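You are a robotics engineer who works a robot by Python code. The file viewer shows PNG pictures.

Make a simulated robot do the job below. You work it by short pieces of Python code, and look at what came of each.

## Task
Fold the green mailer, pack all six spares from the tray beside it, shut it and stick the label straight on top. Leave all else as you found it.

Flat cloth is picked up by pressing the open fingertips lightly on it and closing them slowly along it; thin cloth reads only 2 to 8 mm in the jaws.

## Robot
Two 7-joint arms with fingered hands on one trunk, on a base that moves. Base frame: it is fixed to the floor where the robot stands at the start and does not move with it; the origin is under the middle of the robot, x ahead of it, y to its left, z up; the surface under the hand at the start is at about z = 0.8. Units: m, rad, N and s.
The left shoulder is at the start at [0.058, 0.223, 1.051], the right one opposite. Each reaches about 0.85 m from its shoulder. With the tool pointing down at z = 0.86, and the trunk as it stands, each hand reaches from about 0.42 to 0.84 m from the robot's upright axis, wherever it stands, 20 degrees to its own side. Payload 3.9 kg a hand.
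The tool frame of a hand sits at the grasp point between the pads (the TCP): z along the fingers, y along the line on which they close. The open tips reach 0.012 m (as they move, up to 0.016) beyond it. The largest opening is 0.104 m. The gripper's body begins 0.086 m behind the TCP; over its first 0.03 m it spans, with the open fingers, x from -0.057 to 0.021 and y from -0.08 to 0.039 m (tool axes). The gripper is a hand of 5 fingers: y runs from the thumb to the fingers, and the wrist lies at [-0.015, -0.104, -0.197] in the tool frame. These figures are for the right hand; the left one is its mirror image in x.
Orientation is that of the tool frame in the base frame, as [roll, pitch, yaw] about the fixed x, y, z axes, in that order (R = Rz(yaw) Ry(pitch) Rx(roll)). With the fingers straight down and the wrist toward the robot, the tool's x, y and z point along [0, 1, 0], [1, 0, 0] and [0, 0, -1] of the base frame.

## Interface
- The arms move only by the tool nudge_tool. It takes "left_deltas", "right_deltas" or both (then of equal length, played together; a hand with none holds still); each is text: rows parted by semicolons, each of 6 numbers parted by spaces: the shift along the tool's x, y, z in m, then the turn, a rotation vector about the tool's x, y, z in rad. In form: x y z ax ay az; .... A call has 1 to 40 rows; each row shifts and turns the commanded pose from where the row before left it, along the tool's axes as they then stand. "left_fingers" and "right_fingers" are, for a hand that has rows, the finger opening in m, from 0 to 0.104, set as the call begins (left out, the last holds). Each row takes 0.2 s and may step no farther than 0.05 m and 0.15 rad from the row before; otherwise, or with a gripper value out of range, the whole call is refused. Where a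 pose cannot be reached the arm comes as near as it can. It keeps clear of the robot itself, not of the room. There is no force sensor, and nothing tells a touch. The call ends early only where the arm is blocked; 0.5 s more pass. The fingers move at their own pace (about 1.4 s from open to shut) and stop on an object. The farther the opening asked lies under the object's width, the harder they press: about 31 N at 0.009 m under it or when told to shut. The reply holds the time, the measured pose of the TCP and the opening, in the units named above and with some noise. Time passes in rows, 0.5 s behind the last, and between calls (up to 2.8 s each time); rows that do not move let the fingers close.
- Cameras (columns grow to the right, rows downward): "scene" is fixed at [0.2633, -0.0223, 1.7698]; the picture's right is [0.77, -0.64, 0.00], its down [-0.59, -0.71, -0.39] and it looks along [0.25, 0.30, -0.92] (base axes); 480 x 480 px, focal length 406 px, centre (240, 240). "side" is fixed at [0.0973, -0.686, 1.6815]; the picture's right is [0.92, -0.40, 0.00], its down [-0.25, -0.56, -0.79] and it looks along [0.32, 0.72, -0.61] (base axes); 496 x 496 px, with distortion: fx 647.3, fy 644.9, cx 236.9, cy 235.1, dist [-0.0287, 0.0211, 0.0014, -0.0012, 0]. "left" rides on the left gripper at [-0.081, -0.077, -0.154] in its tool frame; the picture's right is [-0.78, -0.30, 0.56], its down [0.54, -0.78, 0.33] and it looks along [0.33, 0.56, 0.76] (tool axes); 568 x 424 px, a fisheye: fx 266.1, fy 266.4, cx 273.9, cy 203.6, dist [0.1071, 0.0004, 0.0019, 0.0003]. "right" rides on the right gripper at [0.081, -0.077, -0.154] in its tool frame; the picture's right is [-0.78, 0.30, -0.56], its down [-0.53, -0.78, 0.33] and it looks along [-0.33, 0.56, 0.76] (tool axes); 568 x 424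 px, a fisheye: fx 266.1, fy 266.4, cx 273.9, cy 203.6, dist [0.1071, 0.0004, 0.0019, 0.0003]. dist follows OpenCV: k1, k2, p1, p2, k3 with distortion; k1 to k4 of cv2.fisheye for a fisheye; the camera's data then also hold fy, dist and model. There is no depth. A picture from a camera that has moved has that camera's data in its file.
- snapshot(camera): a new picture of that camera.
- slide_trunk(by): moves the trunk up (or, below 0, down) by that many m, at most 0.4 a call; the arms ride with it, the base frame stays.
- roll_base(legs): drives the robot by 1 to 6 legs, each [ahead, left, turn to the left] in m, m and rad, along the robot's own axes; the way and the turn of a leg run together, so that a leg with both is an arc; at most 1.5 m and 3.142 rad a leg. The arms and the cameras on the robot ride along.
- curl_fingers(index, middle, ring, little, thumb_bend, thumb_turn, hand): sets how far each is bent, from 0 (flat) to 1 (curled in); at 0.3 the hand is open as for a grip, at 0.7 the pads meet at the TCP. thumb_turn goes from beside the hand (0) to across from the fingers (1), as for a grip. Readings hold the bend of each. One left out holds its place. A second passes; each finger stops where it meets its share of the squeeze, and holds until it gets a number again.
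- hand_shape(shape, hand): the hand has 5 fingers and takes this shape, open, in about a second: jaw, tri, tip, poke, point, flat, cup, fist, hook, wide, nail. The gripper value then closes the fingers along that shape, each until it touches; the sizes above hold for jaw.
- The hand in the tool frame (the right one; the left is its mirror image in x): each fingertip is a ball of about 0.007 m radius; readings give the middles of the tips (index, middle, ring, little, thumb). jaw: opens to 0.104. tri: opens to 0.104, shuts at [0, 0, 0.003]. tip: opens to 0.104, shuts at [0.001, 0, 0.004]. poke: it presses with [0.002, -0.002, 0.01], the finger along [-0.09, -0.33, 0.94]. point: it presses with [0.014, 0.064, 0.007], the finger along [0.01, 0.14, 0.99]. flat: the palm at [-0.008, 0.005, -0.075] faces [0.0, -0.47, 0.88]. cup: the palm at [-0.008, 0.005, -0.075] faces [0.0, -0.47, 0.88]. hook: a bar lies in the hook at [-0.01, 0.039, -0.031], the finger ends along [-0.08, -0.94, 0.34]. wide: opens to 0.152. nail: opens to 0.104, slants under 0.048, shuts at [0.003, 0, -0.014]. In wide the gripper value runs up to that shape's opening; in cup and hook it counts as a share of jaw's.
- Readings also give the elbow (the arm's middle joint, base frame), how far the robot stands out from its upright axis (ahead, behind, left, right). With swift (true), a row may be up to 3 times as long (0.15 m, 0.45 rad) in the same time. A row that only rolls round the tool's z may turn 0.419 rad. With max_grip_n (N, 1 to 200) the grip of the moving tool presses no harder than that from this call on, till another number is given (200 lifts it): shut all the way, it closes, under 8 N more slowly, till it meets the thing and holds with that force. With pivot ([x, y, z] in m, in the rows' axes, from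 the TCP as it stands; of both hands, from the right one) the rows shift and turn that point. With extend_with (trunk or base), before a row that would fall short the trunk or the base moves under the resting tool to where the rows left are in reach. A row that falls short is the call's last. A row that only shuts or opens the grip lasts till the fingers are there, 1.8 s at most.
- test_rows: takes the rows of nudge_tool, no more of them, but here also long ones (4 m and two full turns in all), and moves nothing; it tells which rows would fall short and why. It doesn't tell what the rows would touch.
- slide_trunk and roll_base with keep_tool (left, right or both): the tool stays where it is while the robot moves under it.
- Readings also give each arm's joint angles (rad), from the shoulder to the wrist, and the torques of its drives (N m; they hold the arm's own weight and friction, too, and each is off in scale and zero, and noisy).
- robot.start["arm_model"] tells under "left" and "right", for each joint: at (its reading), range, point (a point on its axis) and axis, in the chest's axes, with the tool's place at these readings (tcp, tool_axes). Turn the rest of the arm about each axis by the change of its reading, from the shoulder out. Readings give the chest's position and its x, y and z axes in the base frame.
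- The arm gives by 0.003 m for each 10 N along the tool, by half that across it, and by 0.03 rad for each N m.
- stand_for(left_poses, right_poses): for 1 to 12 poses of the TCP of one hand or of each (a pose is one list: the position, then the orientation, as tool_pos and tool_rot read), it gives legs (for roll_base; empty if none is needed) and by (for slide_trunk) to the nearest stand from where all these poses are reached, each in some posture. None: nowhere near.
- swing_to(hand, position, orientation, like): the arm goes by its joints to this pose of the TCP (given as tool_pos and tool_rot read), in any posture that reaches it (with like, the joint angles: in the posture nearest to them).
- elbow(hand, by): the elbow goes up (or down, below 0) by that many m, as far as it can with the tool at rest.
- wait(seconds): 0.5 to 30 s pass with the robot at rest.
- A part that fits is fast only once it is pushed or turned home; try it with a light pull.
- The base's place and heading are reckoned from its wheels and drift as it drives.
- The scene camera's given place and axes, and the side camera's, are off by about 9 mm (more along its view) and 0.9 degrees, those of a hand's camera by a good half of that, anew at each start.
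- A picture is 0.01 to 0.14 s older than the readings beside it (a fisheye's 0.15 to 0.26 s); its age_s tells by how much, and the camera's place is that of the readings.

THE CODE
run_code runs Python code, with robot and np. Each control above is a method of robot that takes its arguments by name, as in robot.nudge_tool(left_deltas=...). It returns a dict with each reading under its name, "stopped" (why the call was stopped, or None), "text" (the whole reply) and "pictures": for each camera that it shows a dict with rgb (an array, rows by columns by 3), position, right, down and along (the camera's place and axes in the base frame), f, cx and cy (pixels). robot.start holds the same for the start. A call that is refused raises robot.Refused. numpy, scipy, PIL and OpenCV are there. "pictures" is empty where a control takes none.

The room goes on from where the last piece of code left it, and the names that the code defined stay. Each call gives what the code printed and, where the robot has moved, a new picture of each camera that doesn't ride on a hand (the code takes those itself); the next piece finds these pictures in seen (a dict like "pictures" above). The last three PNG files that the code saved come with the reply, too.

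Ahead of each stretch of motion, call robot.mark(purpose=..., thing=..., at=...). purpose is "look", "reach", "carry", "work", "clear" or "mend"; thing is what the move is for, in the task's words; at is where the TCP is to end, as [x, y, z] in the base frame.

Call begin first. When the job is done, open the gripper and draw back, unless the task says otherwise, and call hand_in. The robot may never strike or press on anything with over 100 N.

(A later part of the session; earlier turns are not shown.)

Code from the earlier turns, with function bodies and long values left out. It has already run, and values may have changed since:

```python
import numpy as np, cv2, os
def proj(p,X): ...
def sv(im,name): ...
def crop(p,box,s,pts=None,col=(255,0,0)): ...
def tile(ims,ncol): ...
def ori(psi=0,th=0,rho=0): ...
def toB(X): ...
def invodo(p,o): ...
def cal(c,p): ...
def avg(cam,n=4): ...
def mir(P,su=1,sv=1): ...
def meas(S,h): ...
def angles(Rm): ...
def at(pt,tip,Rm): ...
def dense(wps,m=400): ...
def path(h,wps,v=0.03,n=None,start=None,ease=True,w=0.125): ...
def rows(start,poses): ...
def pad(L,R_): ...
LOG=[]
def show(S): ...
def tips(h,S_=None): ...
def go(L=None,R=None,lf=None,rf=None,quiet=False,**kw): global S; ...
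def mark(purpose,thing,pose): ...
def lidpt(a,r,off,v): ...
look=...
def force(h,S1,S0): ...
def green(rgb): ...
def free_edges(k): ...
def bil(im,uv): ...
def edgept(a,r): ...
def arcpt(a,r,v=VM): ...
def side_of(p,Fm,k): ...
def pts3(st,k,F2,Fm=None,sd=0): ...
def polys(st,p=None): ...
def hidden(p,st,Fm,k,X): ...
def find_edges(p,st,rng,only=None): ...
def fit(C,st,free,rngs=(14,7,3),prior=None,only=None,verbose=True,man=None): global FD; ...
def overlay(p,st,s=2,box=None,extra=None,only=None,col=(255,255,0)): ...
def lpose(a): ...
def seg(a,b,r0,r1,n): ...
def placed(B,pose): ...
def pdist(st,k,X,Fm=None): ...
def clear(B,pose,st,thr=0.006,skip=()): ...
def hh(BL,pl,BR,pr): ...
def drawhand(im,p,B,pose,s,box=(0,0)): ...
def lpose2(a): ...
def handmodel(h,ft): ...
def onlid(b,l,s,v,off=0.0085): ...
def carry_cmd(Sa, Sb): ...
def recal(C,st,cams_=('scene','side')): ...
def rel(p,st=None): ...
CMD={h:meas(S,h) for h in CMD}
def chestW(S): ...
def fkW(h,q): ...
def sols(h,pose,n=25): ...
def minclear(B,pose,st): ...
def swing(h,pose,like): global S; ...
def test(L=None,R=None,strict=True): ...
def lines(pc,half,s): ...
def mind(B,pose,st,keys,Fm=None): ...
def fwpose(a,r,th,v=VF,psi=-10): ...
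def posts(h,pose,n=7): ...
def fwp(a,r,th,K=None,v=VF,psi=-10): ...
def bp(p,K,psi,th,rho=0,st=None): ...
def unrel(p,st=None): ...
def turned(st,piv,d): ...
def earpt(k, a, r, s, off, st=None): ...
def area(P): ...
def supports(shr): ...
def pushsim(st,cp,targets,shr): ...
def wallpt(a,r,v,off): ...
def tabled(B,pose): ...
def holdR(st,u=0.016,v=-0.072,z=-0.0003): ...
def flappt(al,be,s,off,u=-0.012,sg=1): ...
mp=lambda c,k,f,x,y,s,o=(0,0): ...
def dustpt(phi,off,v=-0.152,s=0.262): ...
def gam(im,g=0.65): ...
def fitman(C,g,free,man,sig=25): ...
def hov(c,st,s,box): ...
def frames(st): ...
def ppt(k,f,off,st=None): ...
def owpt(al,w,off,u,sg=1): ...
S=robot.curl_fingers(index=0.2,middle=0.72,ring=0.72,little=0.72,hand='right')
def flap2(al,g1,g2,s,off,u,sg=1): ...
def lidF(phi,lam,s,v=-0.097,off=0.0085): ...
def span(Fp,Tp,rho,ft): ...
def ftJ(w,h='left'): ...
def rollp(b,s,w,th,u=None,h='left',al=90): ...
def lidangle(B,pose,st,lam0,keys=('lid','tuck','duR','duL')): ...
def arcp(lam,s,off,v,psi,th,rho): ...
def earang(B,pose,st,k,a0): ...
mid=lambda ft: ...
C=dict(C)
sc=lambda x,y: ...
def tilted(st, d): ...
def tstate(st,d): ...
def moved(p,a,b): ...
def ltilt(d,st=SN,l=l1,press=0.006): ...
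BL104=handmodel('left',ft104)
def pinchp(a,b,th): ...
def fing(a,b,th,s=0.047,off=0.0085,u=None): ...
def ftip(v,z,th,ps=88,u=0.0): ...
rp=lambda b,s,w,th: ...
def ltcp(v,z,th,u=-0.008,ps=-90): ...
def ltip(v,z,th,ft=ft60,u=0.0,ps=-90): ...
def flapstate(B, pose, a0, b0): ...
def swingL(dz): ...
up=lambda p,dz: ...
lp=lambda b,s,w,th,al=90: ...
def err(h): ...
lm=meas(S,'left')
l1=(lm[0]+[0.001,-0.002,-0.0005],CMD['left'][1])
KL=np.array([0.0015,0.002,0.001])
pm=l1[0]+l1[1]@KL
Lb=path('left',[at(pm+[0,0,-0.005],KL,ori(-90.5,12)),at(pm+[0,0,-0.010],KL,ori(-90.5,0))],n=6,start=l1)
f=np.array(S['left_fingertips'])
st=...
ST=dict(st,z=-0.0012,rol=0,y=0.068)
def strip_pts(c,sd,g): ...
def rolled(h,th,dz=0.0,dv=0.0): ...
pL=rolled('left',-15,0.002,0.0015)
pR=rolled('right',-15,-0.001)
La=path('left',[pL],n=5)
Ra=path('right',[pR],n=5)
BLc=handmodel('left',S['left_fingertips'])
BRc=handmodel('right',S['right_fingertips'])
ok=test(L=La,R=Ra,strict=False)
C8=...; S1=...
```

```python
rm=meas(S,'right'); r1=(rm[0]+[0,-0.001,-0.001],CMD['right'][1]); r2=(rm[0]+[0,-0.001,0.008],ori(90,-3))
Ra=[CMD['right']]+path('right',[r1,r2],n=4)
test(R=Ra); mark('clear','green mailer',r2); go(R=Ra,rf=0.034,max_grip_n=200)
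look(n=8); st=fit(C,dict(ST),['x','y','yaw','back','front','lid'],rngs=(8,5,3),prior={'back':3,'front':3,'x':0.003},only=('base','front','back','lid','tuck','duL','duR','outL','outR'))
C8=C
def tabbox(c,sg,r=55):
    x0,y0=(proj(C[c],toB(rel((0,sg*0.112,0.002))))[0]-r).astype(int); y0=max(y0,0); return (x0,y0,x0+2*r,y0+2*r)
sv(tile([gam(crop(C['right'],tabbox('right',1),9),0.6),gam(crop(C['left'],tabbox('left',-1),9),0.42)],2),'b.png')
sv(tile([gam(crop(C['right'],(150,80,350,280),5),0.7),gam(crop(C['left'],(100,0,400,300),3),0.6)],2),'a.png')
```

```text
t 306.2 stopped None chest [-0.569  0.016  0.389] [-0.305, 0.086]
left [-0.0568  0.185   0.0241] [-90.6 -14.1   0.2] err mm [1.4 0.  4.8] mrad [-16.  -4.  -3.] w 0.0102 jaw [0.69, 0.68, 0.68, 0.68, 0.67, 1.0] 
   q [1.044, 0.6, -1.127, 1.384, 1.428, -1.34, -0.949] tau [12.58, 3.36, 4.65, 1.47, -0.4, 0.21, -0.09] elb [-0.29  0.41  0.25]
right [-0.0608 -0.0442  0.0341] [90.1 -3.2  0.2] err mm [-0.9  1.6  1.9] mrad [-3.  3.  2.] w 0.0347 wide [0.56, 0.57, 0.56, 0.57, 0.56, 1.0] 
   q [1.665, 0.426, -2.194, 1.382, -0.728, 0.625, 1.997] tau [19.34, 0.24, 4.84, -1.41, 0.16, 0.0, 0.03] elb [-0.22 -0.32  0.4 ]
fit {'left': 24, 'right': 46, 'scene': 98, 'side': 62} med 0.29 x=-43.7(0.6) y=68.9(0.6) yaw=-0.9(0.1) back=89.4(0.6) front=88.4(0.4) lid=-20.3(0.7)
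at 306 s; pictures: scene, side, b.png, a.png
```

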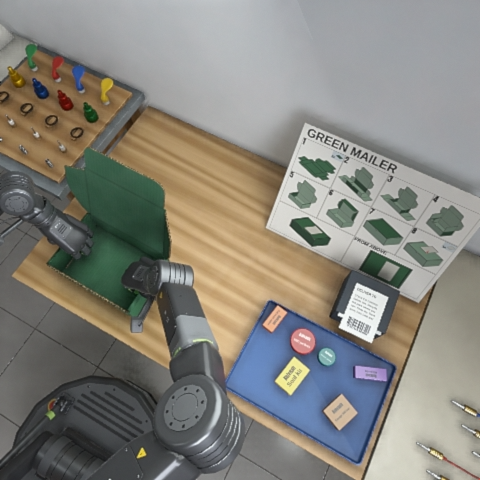

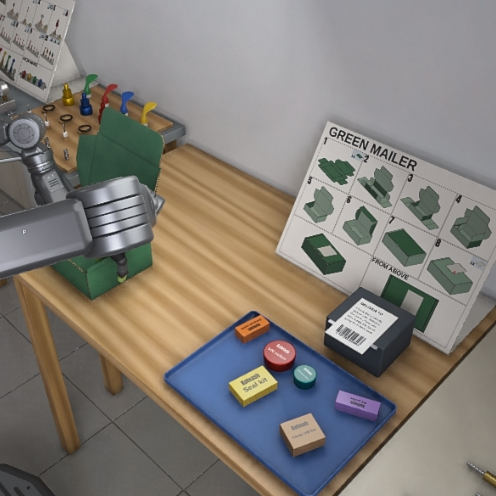

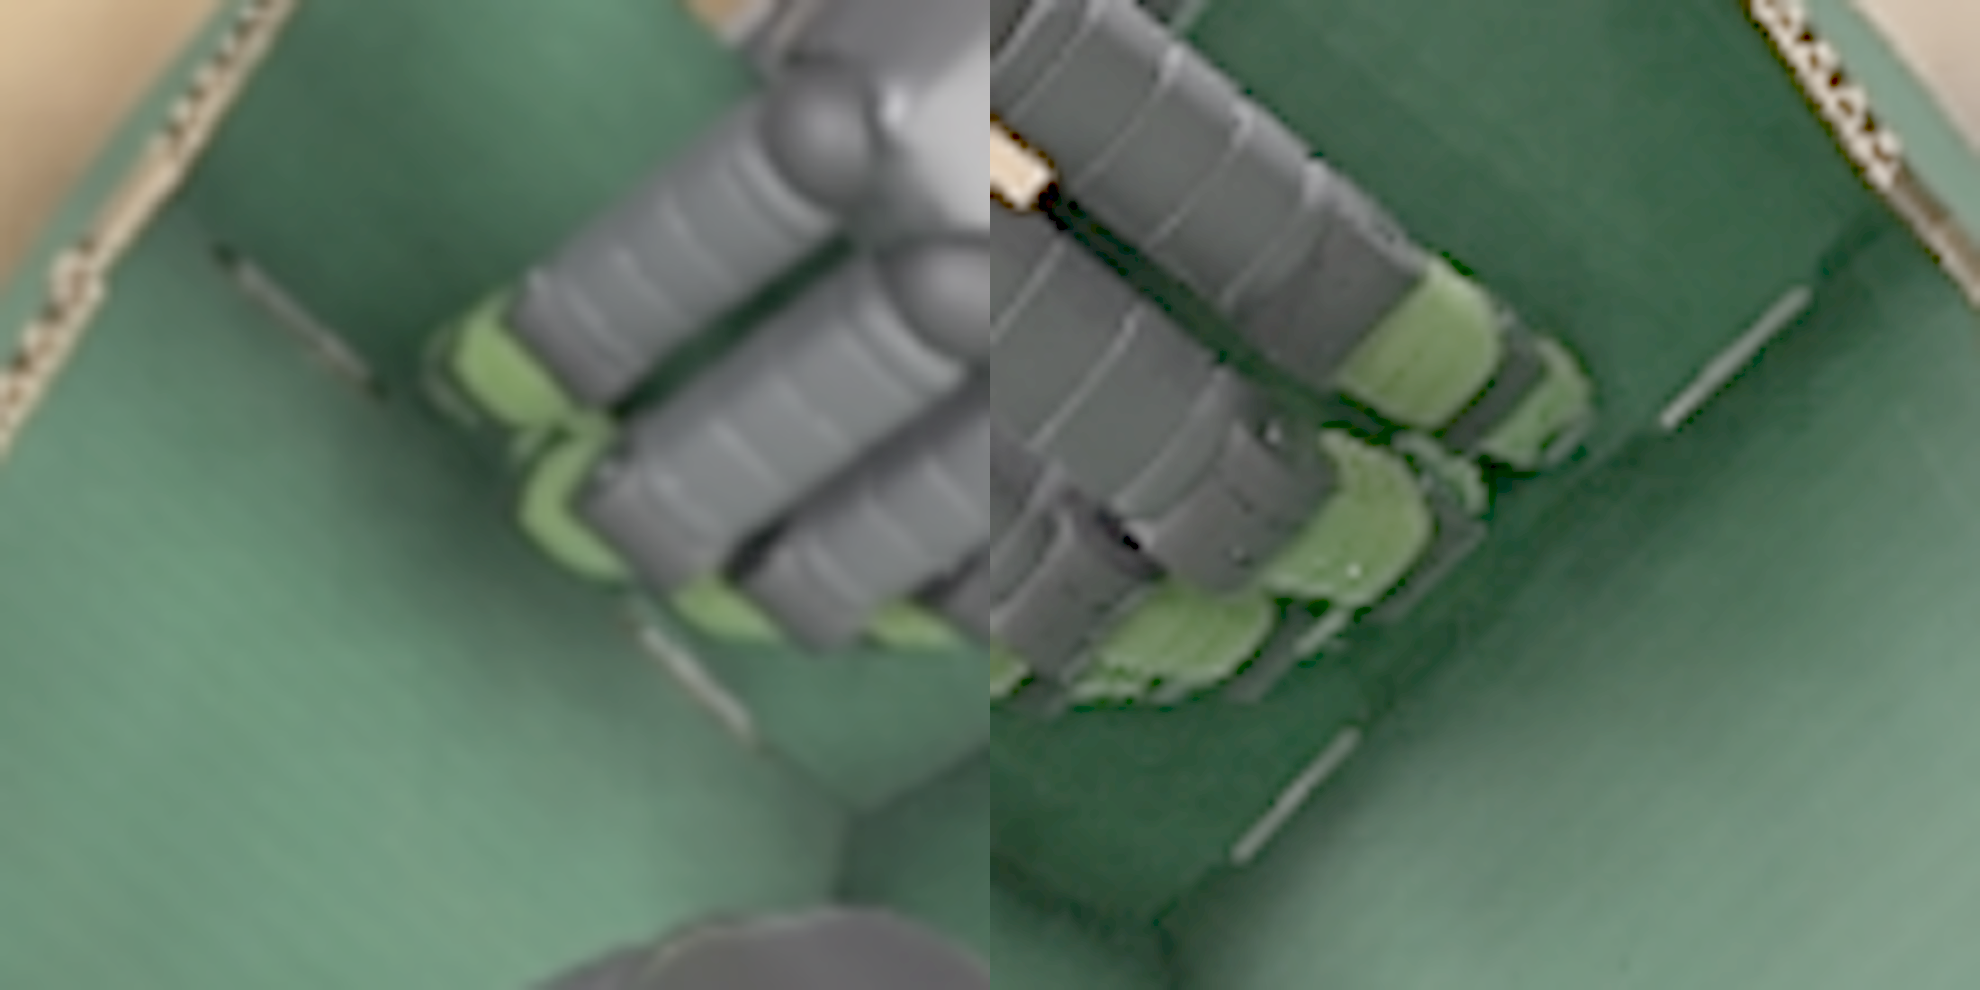

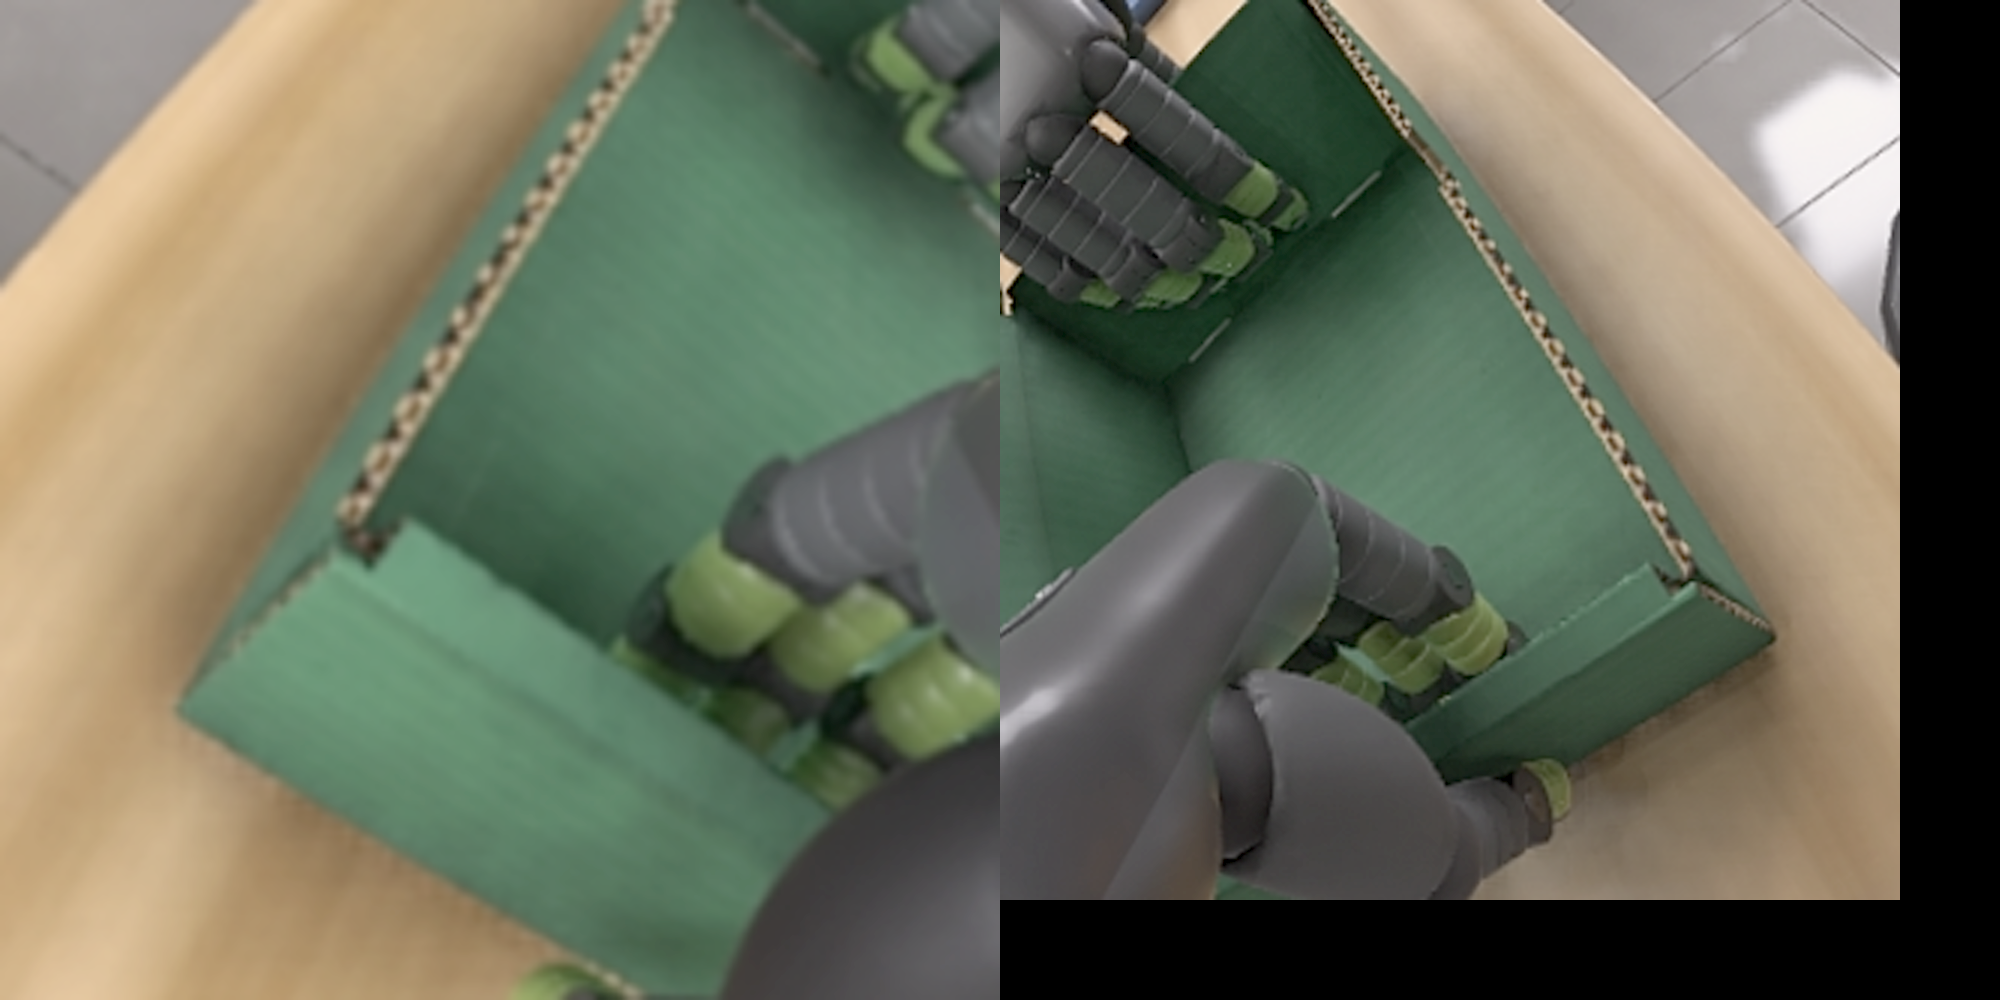

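```python
ST=dict(st,x=-0.0445,y=0.0685,topR=75,inR=88)
p1=bp((-0.004,-0.1135,0.029),(0,0,0),90,6); p2=bp((0.001,-0.1145,0.028),(0,0,0),90,9)
Ra=path('right',[p1],n=2)+path('right',[p2],n=1,start=p1)+[p2]*2
print(clear(handmodel('right',ftJ(0.008,'right')),p2,dict(ST,topR=90,inR=90),0.008))
test(R=Ra); mark('mend','green mailer',p2); go(R=Ra,rf=0.0,max_grip_n=16,quiet=True)
f=np.array(S['right_fingertips']); print(f[:,1],err('right').round(4))
if f[:2,1].mean()-f[4,1]<0.0225:
    mark('work','green mailer',CMD['left']); go(L=[CMD['left']],lf=0.0,max_grip_n=2,quiet=True)
    lm=meas(S,'left'); l1=(lm[0]+[0,0.0005,-0.001],CMD['left'][1]); go(L=[CMD['left'],l1],lf=0.026,quiet=True)
show(S)
look(n=8); st=fit(C,dict(ST,topR=80,inR=100),['x','y','yaw','back','front','lid'],rngs=(8,5,3),prior={'back':3,'front':3,'x':0.003},only=('base','front','back','lid','tuck','duL','duR','outL','outR'))
sv(tile([gam(crop(C['right'],tabbox('right',1),9),0.6),gam(crop(C['left'],tabbox('left',-1),9),0.42)],2),'b.png')
sv(tile([gam(crop(C['right'],(150,30,400,280),4),0.7),gam(crop(C['left'],(130,0,380,250),4),0.6)],2),'a.png')
```

```text
['index_tip/feR 3', 'index_tip/beR 6', 'index_tip/outR 7', 'index_tip/inR -0', 'middle_tip/beR 3', 'middle_tip/outR 7', 'middle_tip/inR -0', 'ring_tip/beR 4', 'ring_tip/outR 7', 'ring_tip/inR 0', 'little_tip/beR 3', 'little_tip/outR 7', 'little_tip/inR -0', 'thumb_tip/feR 3', 'thumb_tip/beR 2', 'thumb_tip/outR -2', 'thumb_tip/inR 5', 'palm/duR 0']
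[ 0.0254  0.0253  0.0217  0.0188 -0.0142] [-0.0022  0.0005  0.0011]
t 307.7 stopped None chest [-0.569  0.016  0.389] [-0.305, 0.086]
left [-0.0568  0.185   0.0241] [-90.6 -14.2   0.2] err mm [1.5 0.1 4.8] mrad [-14.  -4.  -3.] w 0.0101 jaw [0.69, 0.68, 0.68, 0.68, 0.67, 1.0] 
   q [1.044, 0.6, -1.127, 1.382, 1.428, -1.34, -0.949] tau [12.39, 3.2, 4.8, 1.52, -0.26, 0.27, -0.1] elb [-0.29  0.41  0.25]
right [-0.0476 -0.0455  0.0291] [89.1  8.7  0.1] err mm [-2.2  0.5  1.1] mrad [-5.  1.  0.] w 0.0265 wide [0.56, 0.56, 0.59, 0.63, 0.65, 1.0] 
   q [1.491, 0.527, -1.991, 1.293, -0.614, 0.679, 1.752] tau [19.88, 0.94, 4.93, -0.34, 0.31, -0.19, 0.12] elb [-0.24 -0.35  0.35]
fit {'left': 24, 'right': 62, 'scene': 96, 'side': 56} med 0.3 x=-44.8(0.5) y=69.8(0.8) yaw=-1.1(0.1) back=89.4(0.5) front=88.4(0.5) lid=-20.4(0.7)
at 308 s; pictures: scene, side, b.png, a.png
```

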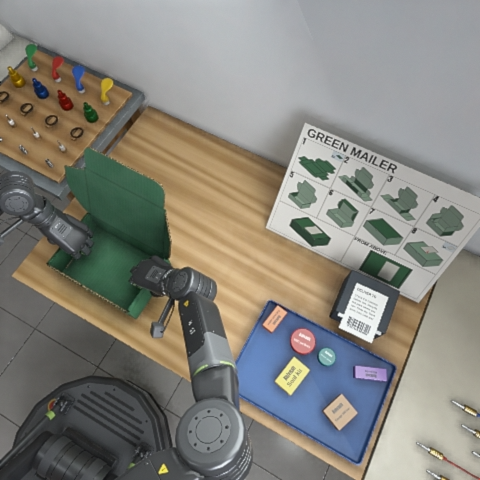

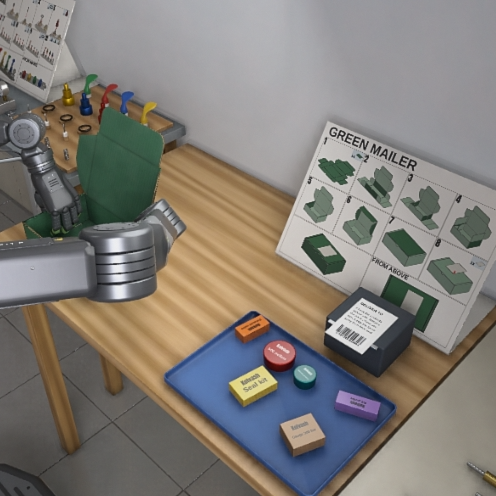

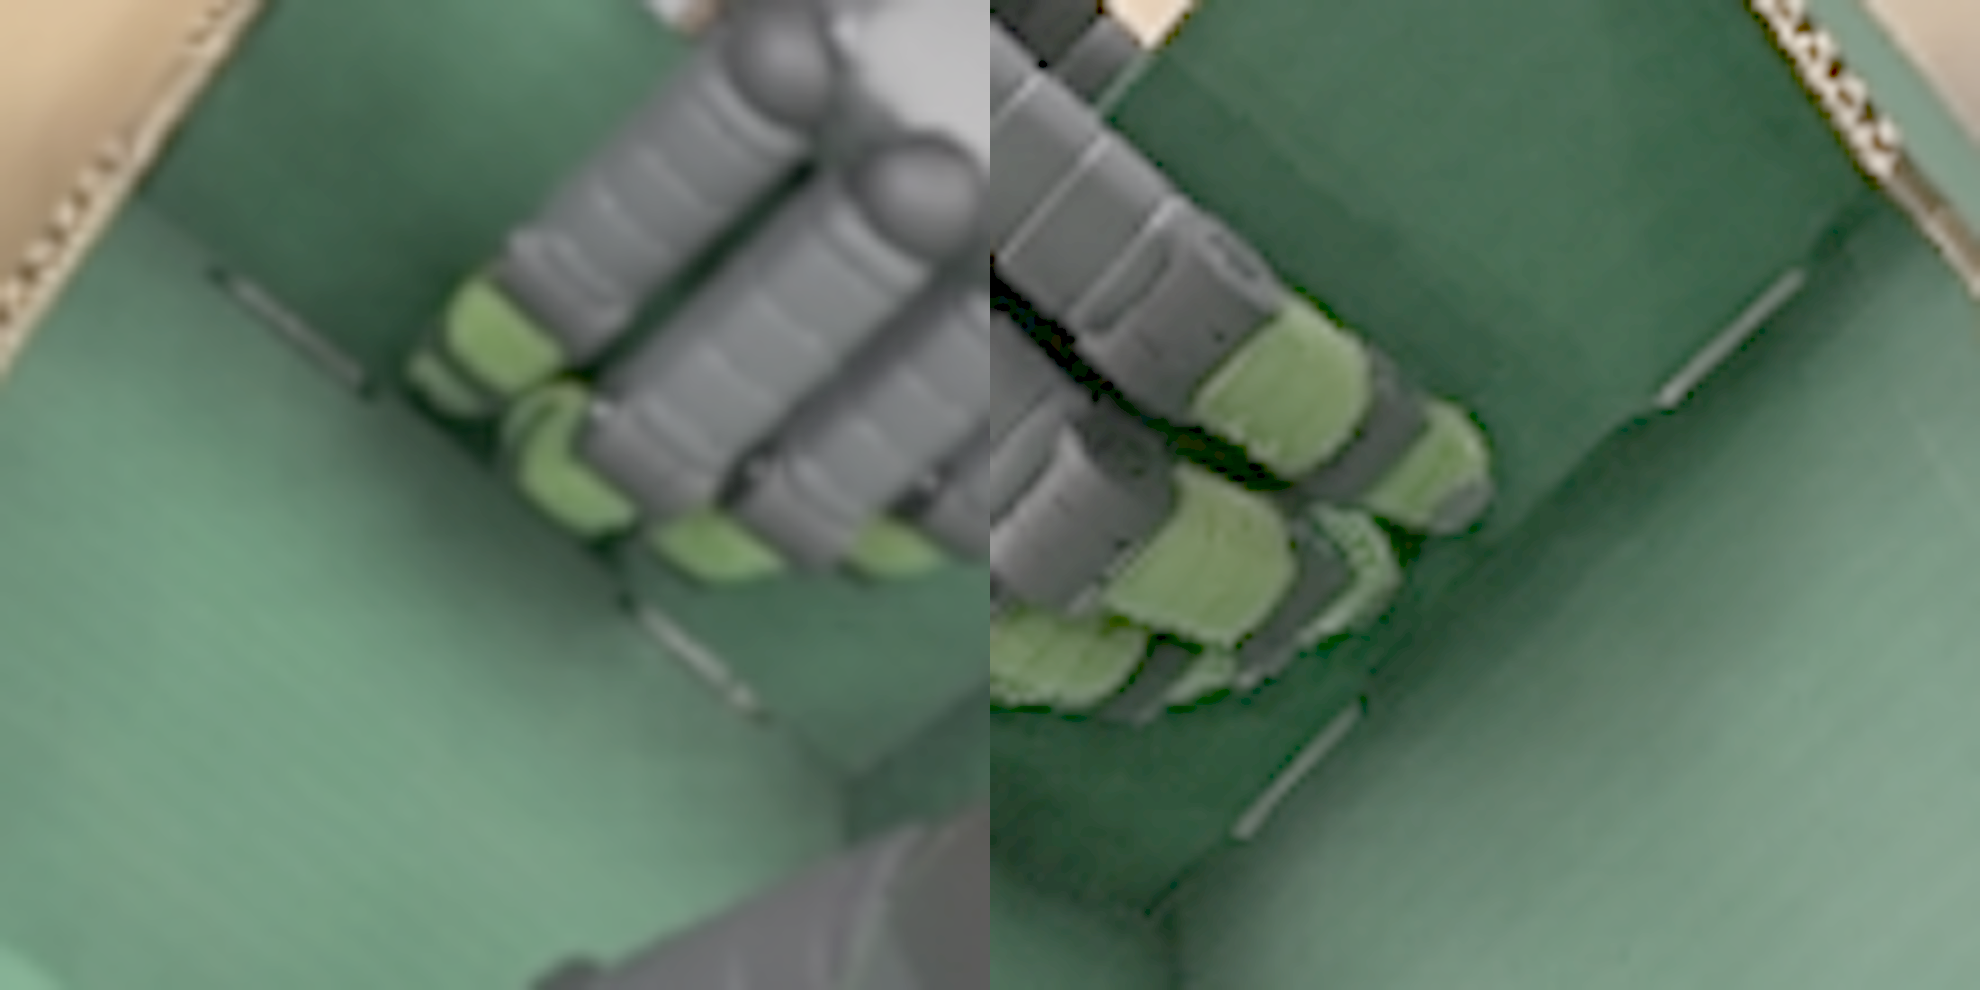

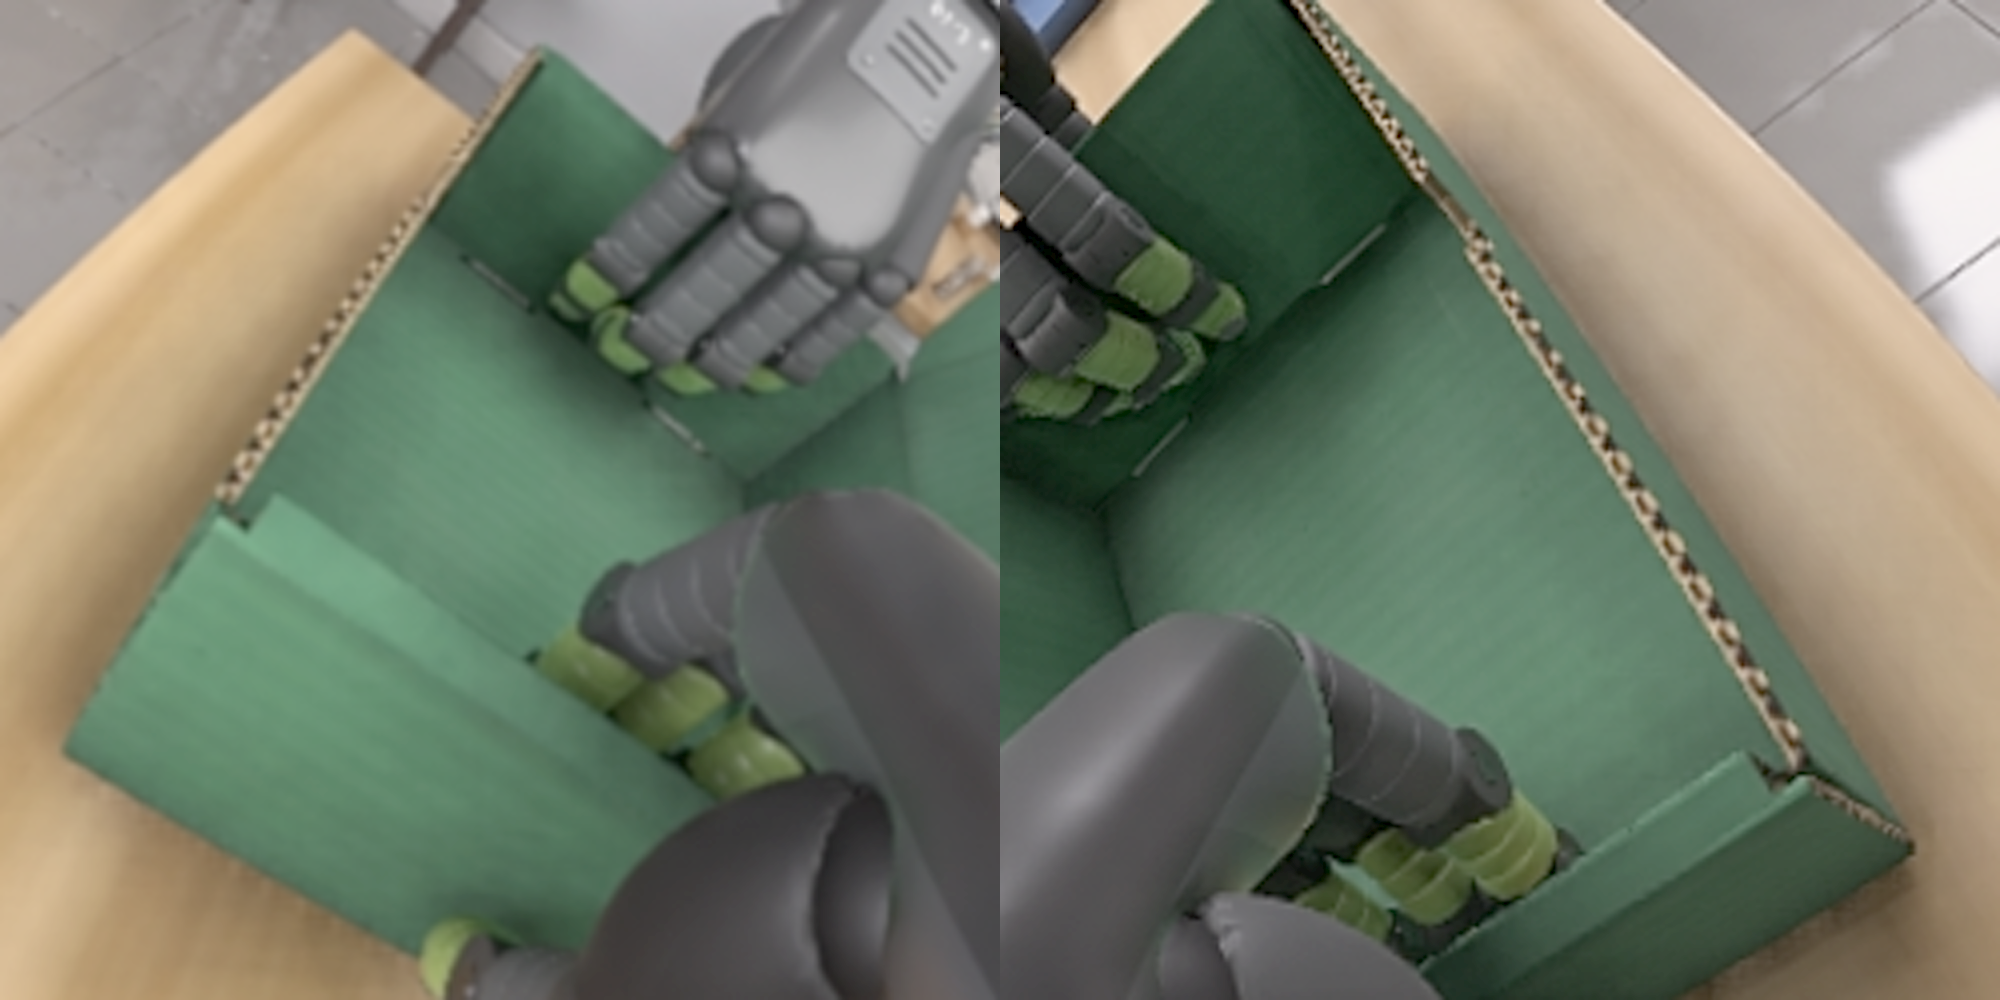

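```python
c0=CMD['right']; p3=(c0[0]+[0,-0.001,0.003],c0[1])
mark('mend','green mailer',p3); go(R=path('right',[p3],n=2)+[p3]*2,rf=0.0,max_grip_n=20,quiet=True)
f=np.array(S['right_fingertips']); print(f[:,1],err('right').round(4),S['right_bend'])
if f[:2,1].mean()-f[4,1]<0.0225:
    mark('work','green mailer',CMD['left']); go(L=[CMD['left']],lf=0.0,max_grip_n=2,quiet=True)
    lm=meas(S,'left'); l1=(lm[0]+[0,0.0005,-0.001],CMD['left'][1]); go(L=[CMD['left'],l1],lf=0.026,quiet=True)
show(S)
look(n=8); st=fit(C,dict(ST,topR=80,inR=100),['x','y','yaw','back','front','lid'],rngs=(8,5,3),prior={'back':3,'front':3,'x':0.003},only=('base','front','back','lid','tuck','duL','duR','outL','outR'))
sv(tile([gam(crop(C['right'],tabbox('right',1),9),0.6),gam(crop(C['left'],tabbox('left',-1),9),0.42)],2),'b.png')
sv(tile([gam(crop(C['right'],(150,30,400,280),4),0.7),gam(crop(C['left'],(130,0,380,250),4),0.6)],2),'a.png')
```

```text
[ 0.0157  0.0169  0.017   0.0185 -0.0028] [ 0.0006 -0.0033 -0.0009] [0.65, 0.64, 0.63, 0.63, 0.76, 1.0]
t 311.6 stopped None chest [-0.569  0.016  0.389] [-0.305, 0.086]
left [-0.0573  0.1879  0.0235] [-90.7 -14.8  -0.1] err mm [0.1 0.9 0.4] mrad [-4.  1. -3.] w 0.0272 jaw [0.6, 0.59, 0.6, 0.6, 0.6, 1.0] 
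   q [1.045, 0.604, -1.131, 1.384, 1.422, -1.349, -0.946] tau [15.18, 3.62, 6.43, 2.56, 0.29, 0.06, 0.0] elb [-0.29  0.41  0.25]
right [-0.0475 -0.0465  0.0313] [89.1  8.6  0.3] err mm [-2.2  0.5  0.3] mrad [-7.  6.  1.] w 0.0144 wide [0.64, 0.64, 0.63, 0.63, 0.74, 1.0] 
   q [1.497, 0.531, -1.991, 1.297, -0.614, 0.684, 1.756] tau [20.26, 0.99, 5.38, -0.43, 0.48, -0.24, 0.08] elb [-0.24 -0.36  0.35]
fit {'left': 24, 'right': 87, 'scene': 96, 'side': 55} med 0.47 x=-41.4(0.5) y=79.5(0.7) yaw=-2.5(0.1) back=87.9(0.5) front=89.5(0.3) lid=-18.7(0.7)
at 312 s; pictures: scene, side, b.png, a.png
```

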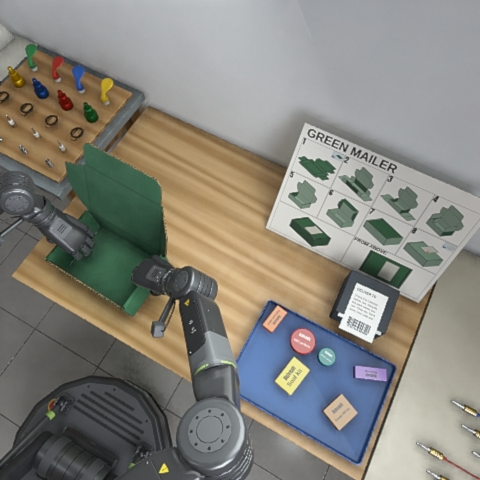

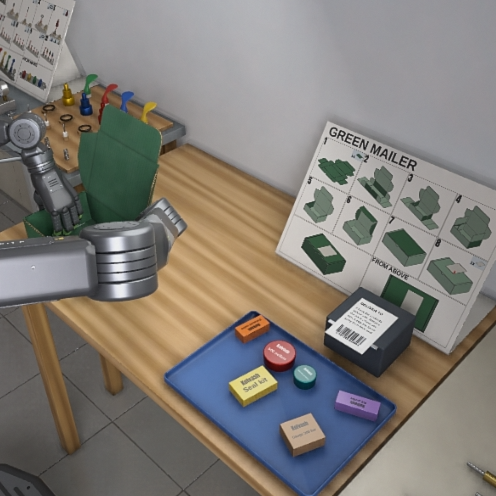

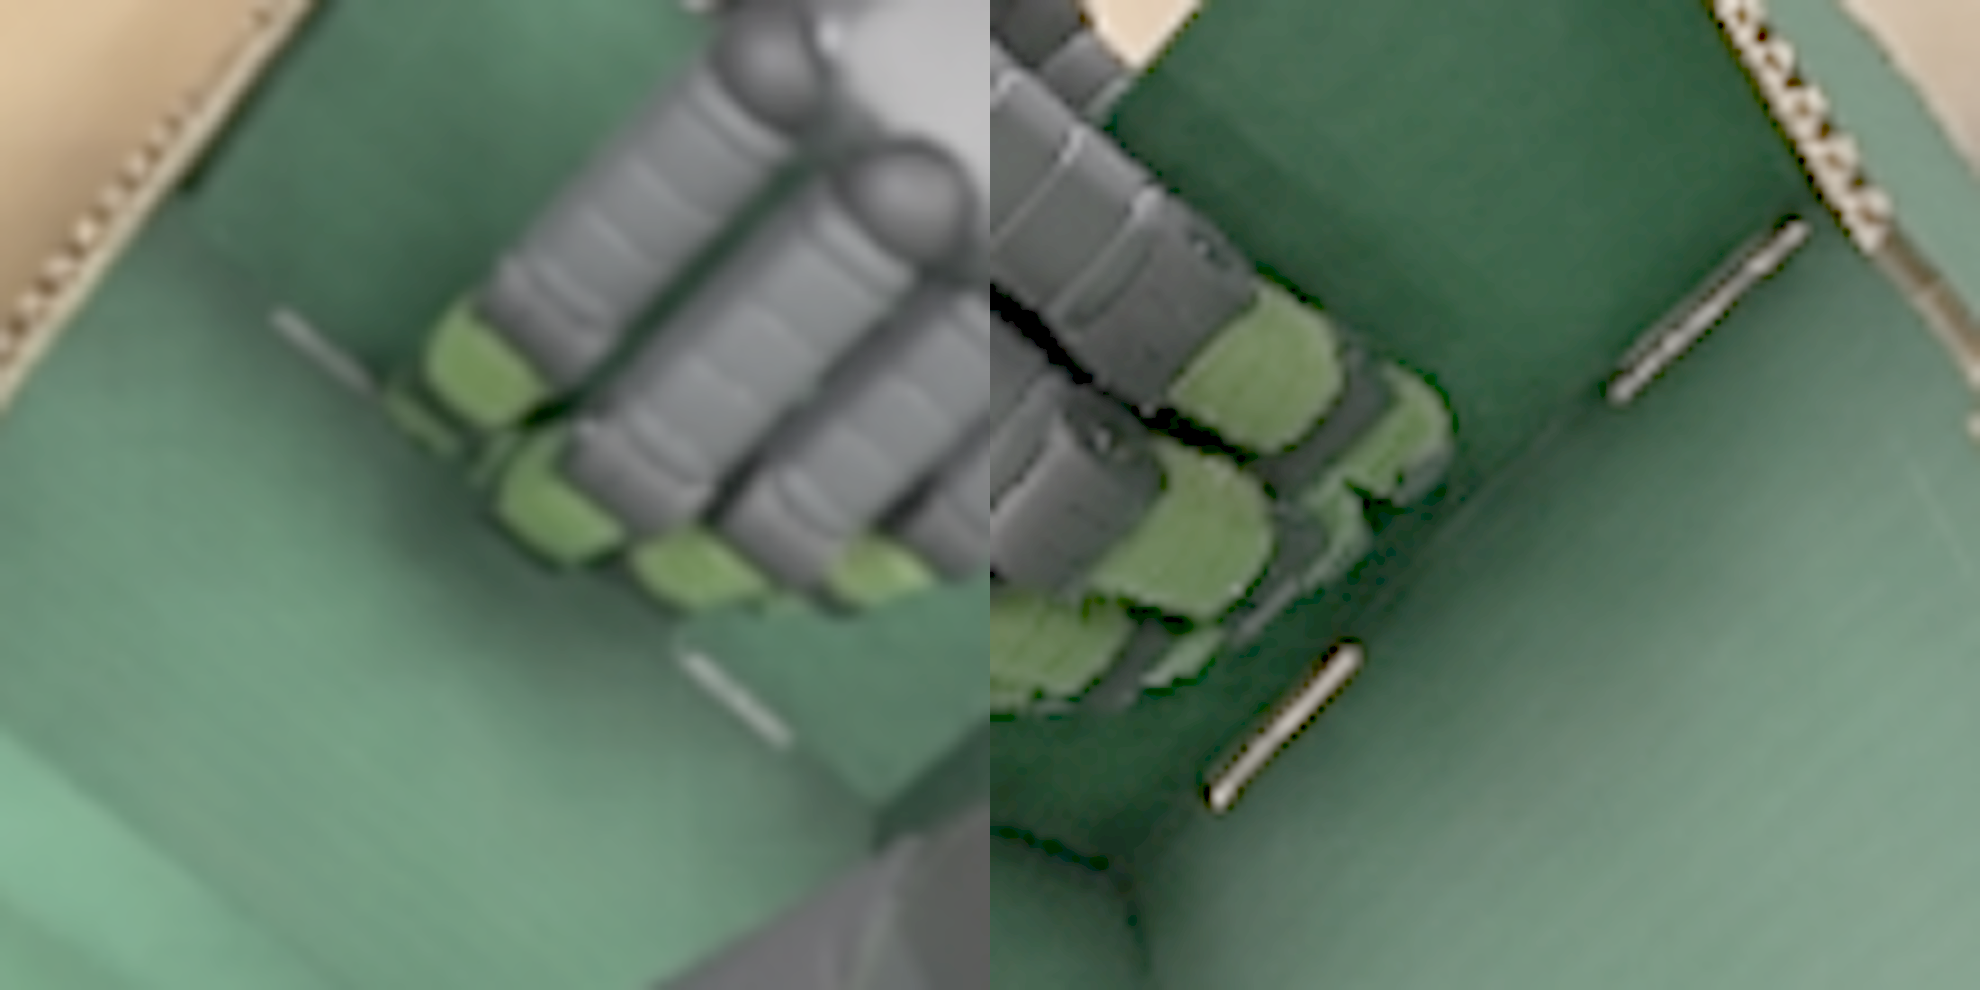

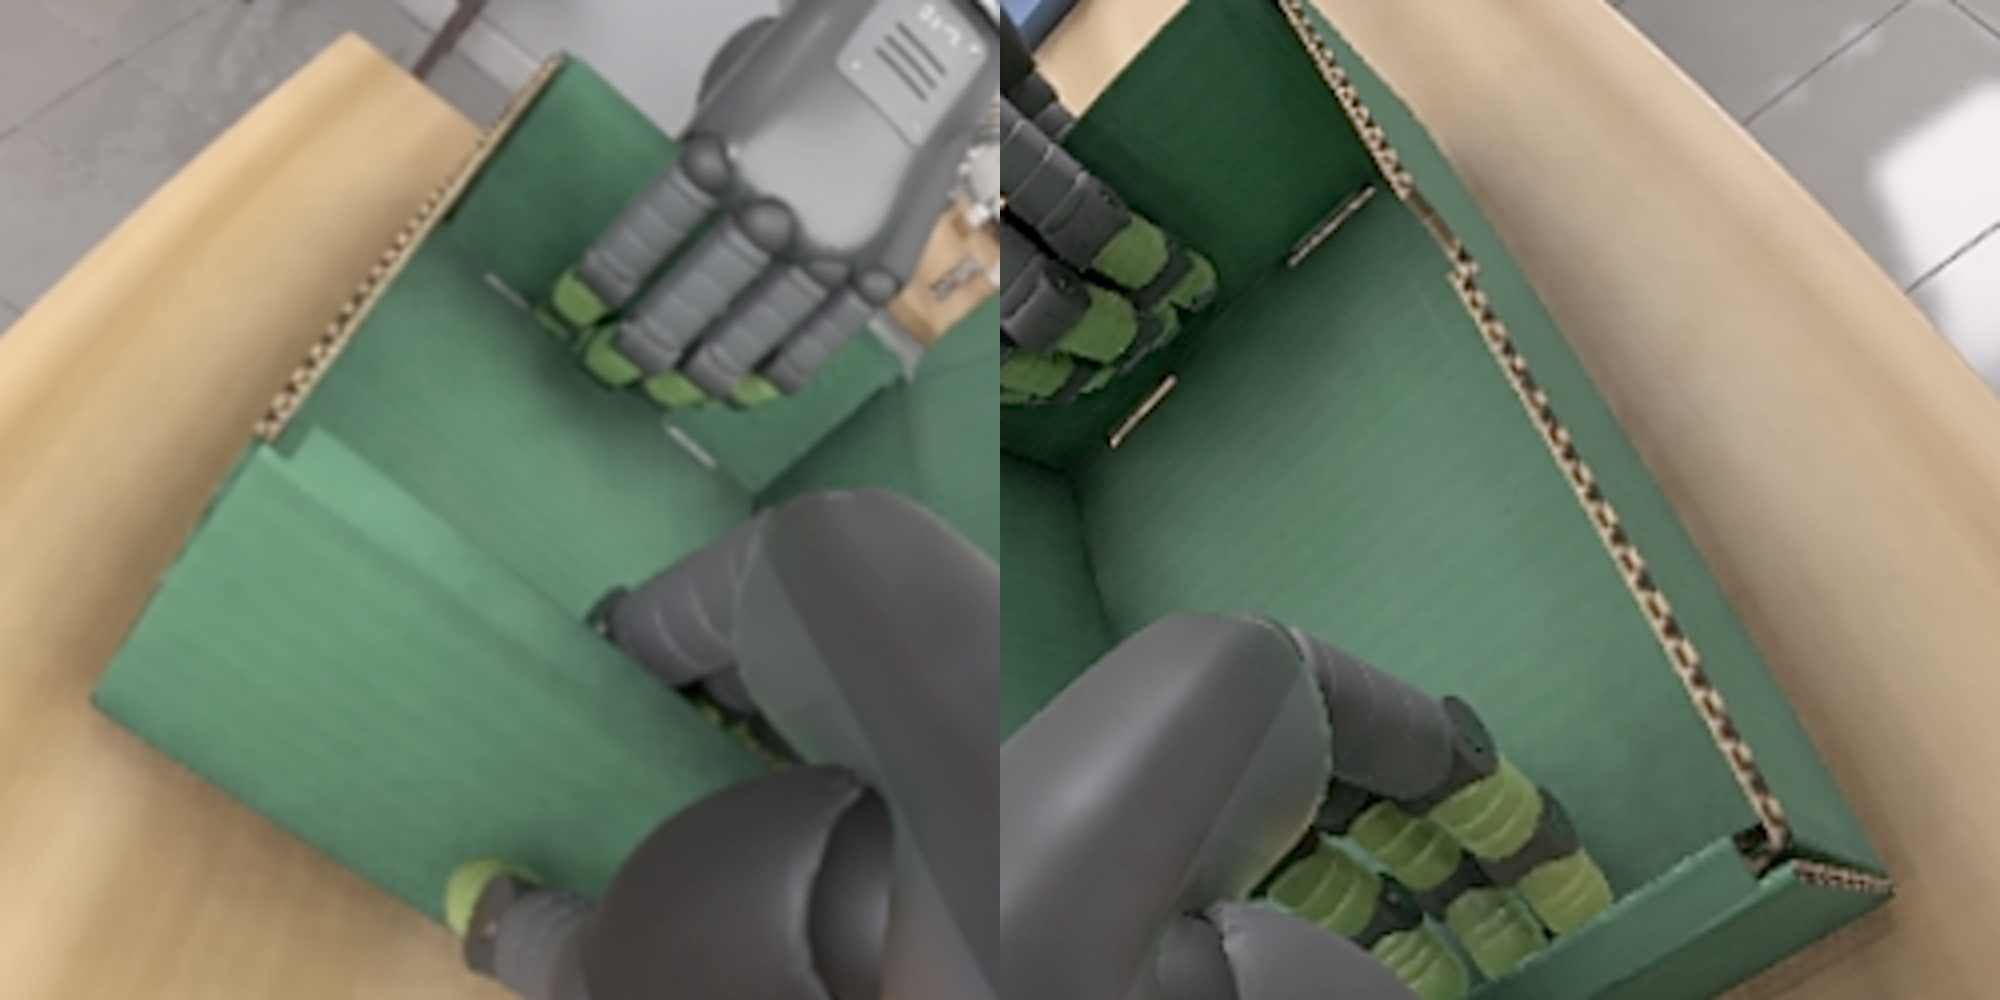

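```python
st=fit(C,dict(st,topR=75,inR=105,rol=-1,z=0.001),['x','y','yaw','z','rol','pit','back','front','lid'],rngs=(8,5,3),prior={'back':3,'front':3,'x':0.003,'rol':2,'pit':2,'z':0.004},only=('base','front','back','lid','tuck','duL','duR','outR'))
print(unrel(tips('right'),st).round(4),unrel(tips('left'),st).round(4))
ST=dict(st,z=-0.0012,rol=0,pit=0,outL=46,topL=52,inL=58,topR=85,inR=95)
BRc=handmodel('right',S['right_fingertips']); pR=up(CMD['right'],-0.006)
res=[]
for w in(0.05,0.03):
  ftp=ftJ(w); Bp=handmodel('left',ftp)
  for ps in(-20,-35,-50,-65):
    for th in(15,25,35):
      for rho in(0,-12,12):
        p=bp((-0.058,-0.112,0.080),ftp[0],ps,th,rho)
        d=hh(Bp,p,BRc,pR); c=[x for x in clear(Bp,p,ST,0.004) if not x.startswith('index_tip')]
        res.append((d[0],w,ps,th,rho,d[1:],c))
res.sort(key=lambda r:-r[0])
for r in [r for r in res if len(r[-1])<=1][:14]: print(r)
```

```text
fit {'left': 30, 'right': 84, 'scene': 88, 'side': 54} med 0.23 x=-40.3(0.7) y=74.9(1.0) yaw=-2.3(0.1) z=-1.0(0.9) rol=-1.5(0.2) pit=-2.3(0.6) back=87.1(0.6) front=90.7(0.4) lid=-20.6(0.8)
[[-0.008  -0.1045  0.0309]
 [ 0.0091 -0.1034  0.0306]
 [ 0.0252 -0.1042  0.0339]
 [ 0.0409 -0.1039  0.0451]
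 [-0.0032 -0.1231  0.0307]] [[-0.0273  0.0926  0.0144]
 [-0.0097  0.0929  0.0135]
 [ 0.0073  0.0929  0.0186]
 [ 0.022   0.0881  0.0291]
 [-0.0225  0.133   0.0256]]
(0.02, 0.05, -20, 35, 12, ('middle', 'index'), [])
(0.018, 0.05, -20, 25, 12, ('middle', 'palm'), [])
(0.018, 0.05, -20, 35, 0, ('middle', 'index'), [])
(0.018, 0.03, -20, 35, 12, ('middle', 'index'), [])
(0.017, 0.05, -35, 35, 12, ('middle', 'index'), [])
(0.016, 0.05, -20, 25, 0, ('middle', 'index'), [])
(0.016, 0.05, -20, 35, -12, ('middle', 'index'), [])
(0.016, 0.03, -20, 35, 0, ('middle', 'index'), [])
(0.015, 0.03, -35, 35, 12, ('middle', 'index'), ['thumb_tip/front 1'])
(0.014, 0.05, -20, 25, -12, ('middle', 'index'), [])
(0.014, 0.05, -35, 25, 12, ('middle', 'index'), [])
(0.014, 0.05, -35, 35, 0, ('ring', 'index'), [])
(0.014, 0.03, -20, 25, 12, ('middle', 'palm'), [])
(0.014, 0.03, -20, 35, -12, ('middle', 'index'), [])
at 312 s; pictures: none, as the robot has not moved
```

```python
ST=dict(ST,x=-0.0425,y=0.0745,yaw=-2.3)
ft50L=ftJ(0.05); BL50=handmodel('left',ft50L)
Ra=path('right',[up(CMD['right'],-0.009)],n=3)
wL=[ltcp(0.109,0.036,-7,-0.02,-88),ltcp(0.108,0.056,2,-0.018,-88),ltcp(0.118,0.09,10,-0.016,-88),ltcp(0.118,0.122,14,-0.018,-85)]
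La=path('left',wL,v=0.016,ease=False)
hv=bp((-0.058,-0.111,0.092),ft50L[0],-25,25,6)
Lb=path('left',[ltcp(0.06,0.135,18,-0.035,-68),ltcp(-0.04,0.13,23,-0.065,-42),up(hv,0.025),hv],v=0.04,start=La[-1])
print(len(La),len(Lb)); print([clear(BL50 if i>3 else BL104,p,ST,0.008) for i,p in enumerate(Lb)],[hh(BL50,p,BRc,Ra[-1])[0] for p in Lb])
test(L=La+Lb+[up(hv,-0.025)],R=Ra)
mark('reach','green mailer',hv); go(L=La,R=Ra,lf=0.104,quiet=True); go(L=Lb,lf=0.05,max_grip_n=200)
look(n=6); st=fit(C,dict(ST),['x','y','yaw','z','rol','pit','back','front','lid'],rngs=(10,6,3),prior={'back':3,'front':3,'x':0.004,'rol':1,'pit':1,'z':0.002},only=('base','front','back','lid','tuck','duL','duR','outR'))
print(unrel(tips('left'),st).round(4),unrel(tips('right'),st).round(4))
sv(tile([hov('left',st,2,(100,0,568,424)),hov('right',st,2,(0,0,468,424))],2),'a.png')
```

```text
7 12
[[], [], [], [], [], [], [], [], [], [], [], []] [0.156, 0.147, 0.13, 0.11, 0.089, 0.07, 0.055, 0.044, 0.035, 0.029, 0.021, 0.018]
t 316.3 stopped None chest [-0.571  0.015  0.389] [-0.305, 0.086]
left [-0.1289 -0.0147  0.0835] [-27.2  25.    5.7] err mm [0.7 0.3 1.3] mrad [-4.  2. -1.] w 0.0501 jaw [0.51, 0.51, 0.51, 0.51, 0.51, 1.0] 
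   q [0.478, 0.33, -1.052, 2.119, -0.192, -1.239, 0.73] tau [9.43, -0.46, 4.27, 5.56, -0.66, 0.77, -0.01] elb [-0.39  0.33  0.11]
right [-0.0459 -0.0457  0.0253] [89.   8.9  0.1] err mm [-0.5  1.3  3.3] mrad [-1.  1. -1.] w 0.0142 wide [0.64, 0.65, 0.64, 0.65, 0.74, 1.0] 
   q [1.477, 0.522, -1.984, 1.276, -0.611, 0.682, 1.738] tau [17.02, 1.2, 3.59, 0.0, 0.02, 0.03, 0.02] elb [-0.24 -0.35  0.35]
fit {'left': 80, 'right': 65, 'scene': 93, 'side': 57} med 0.21 x=-35.9(0.7) y=74.9(0.7) yaw=-4.4(0.1) z=-2.9(0.5) rol=-0.1(0.1) pit=-0.9(0.3) back=86.9(0.7) front=92.0(0.3) lid=-18.6(0.9)
[[-0.0592 -0.1128  0.093 ]
 [-0.0538 -0.0989  0.0946]
 [-0.0493 -0.0818  0.0989]
 [-0.047  -0.0687  0.1133]
 [-0.1118 -0.0848  0.0675]] [[-0.008  -0.1043  0.0249]
 [ 0.0093 -0.1046  0.026 ]
 [ 0.025  -0.1032  0.0285]
 [ 0.0405 -0.1046  0.0396]
 [-0.0012 -0.1232  0.024 ]]
at 316 s; pictures: scene, side, a.png
```

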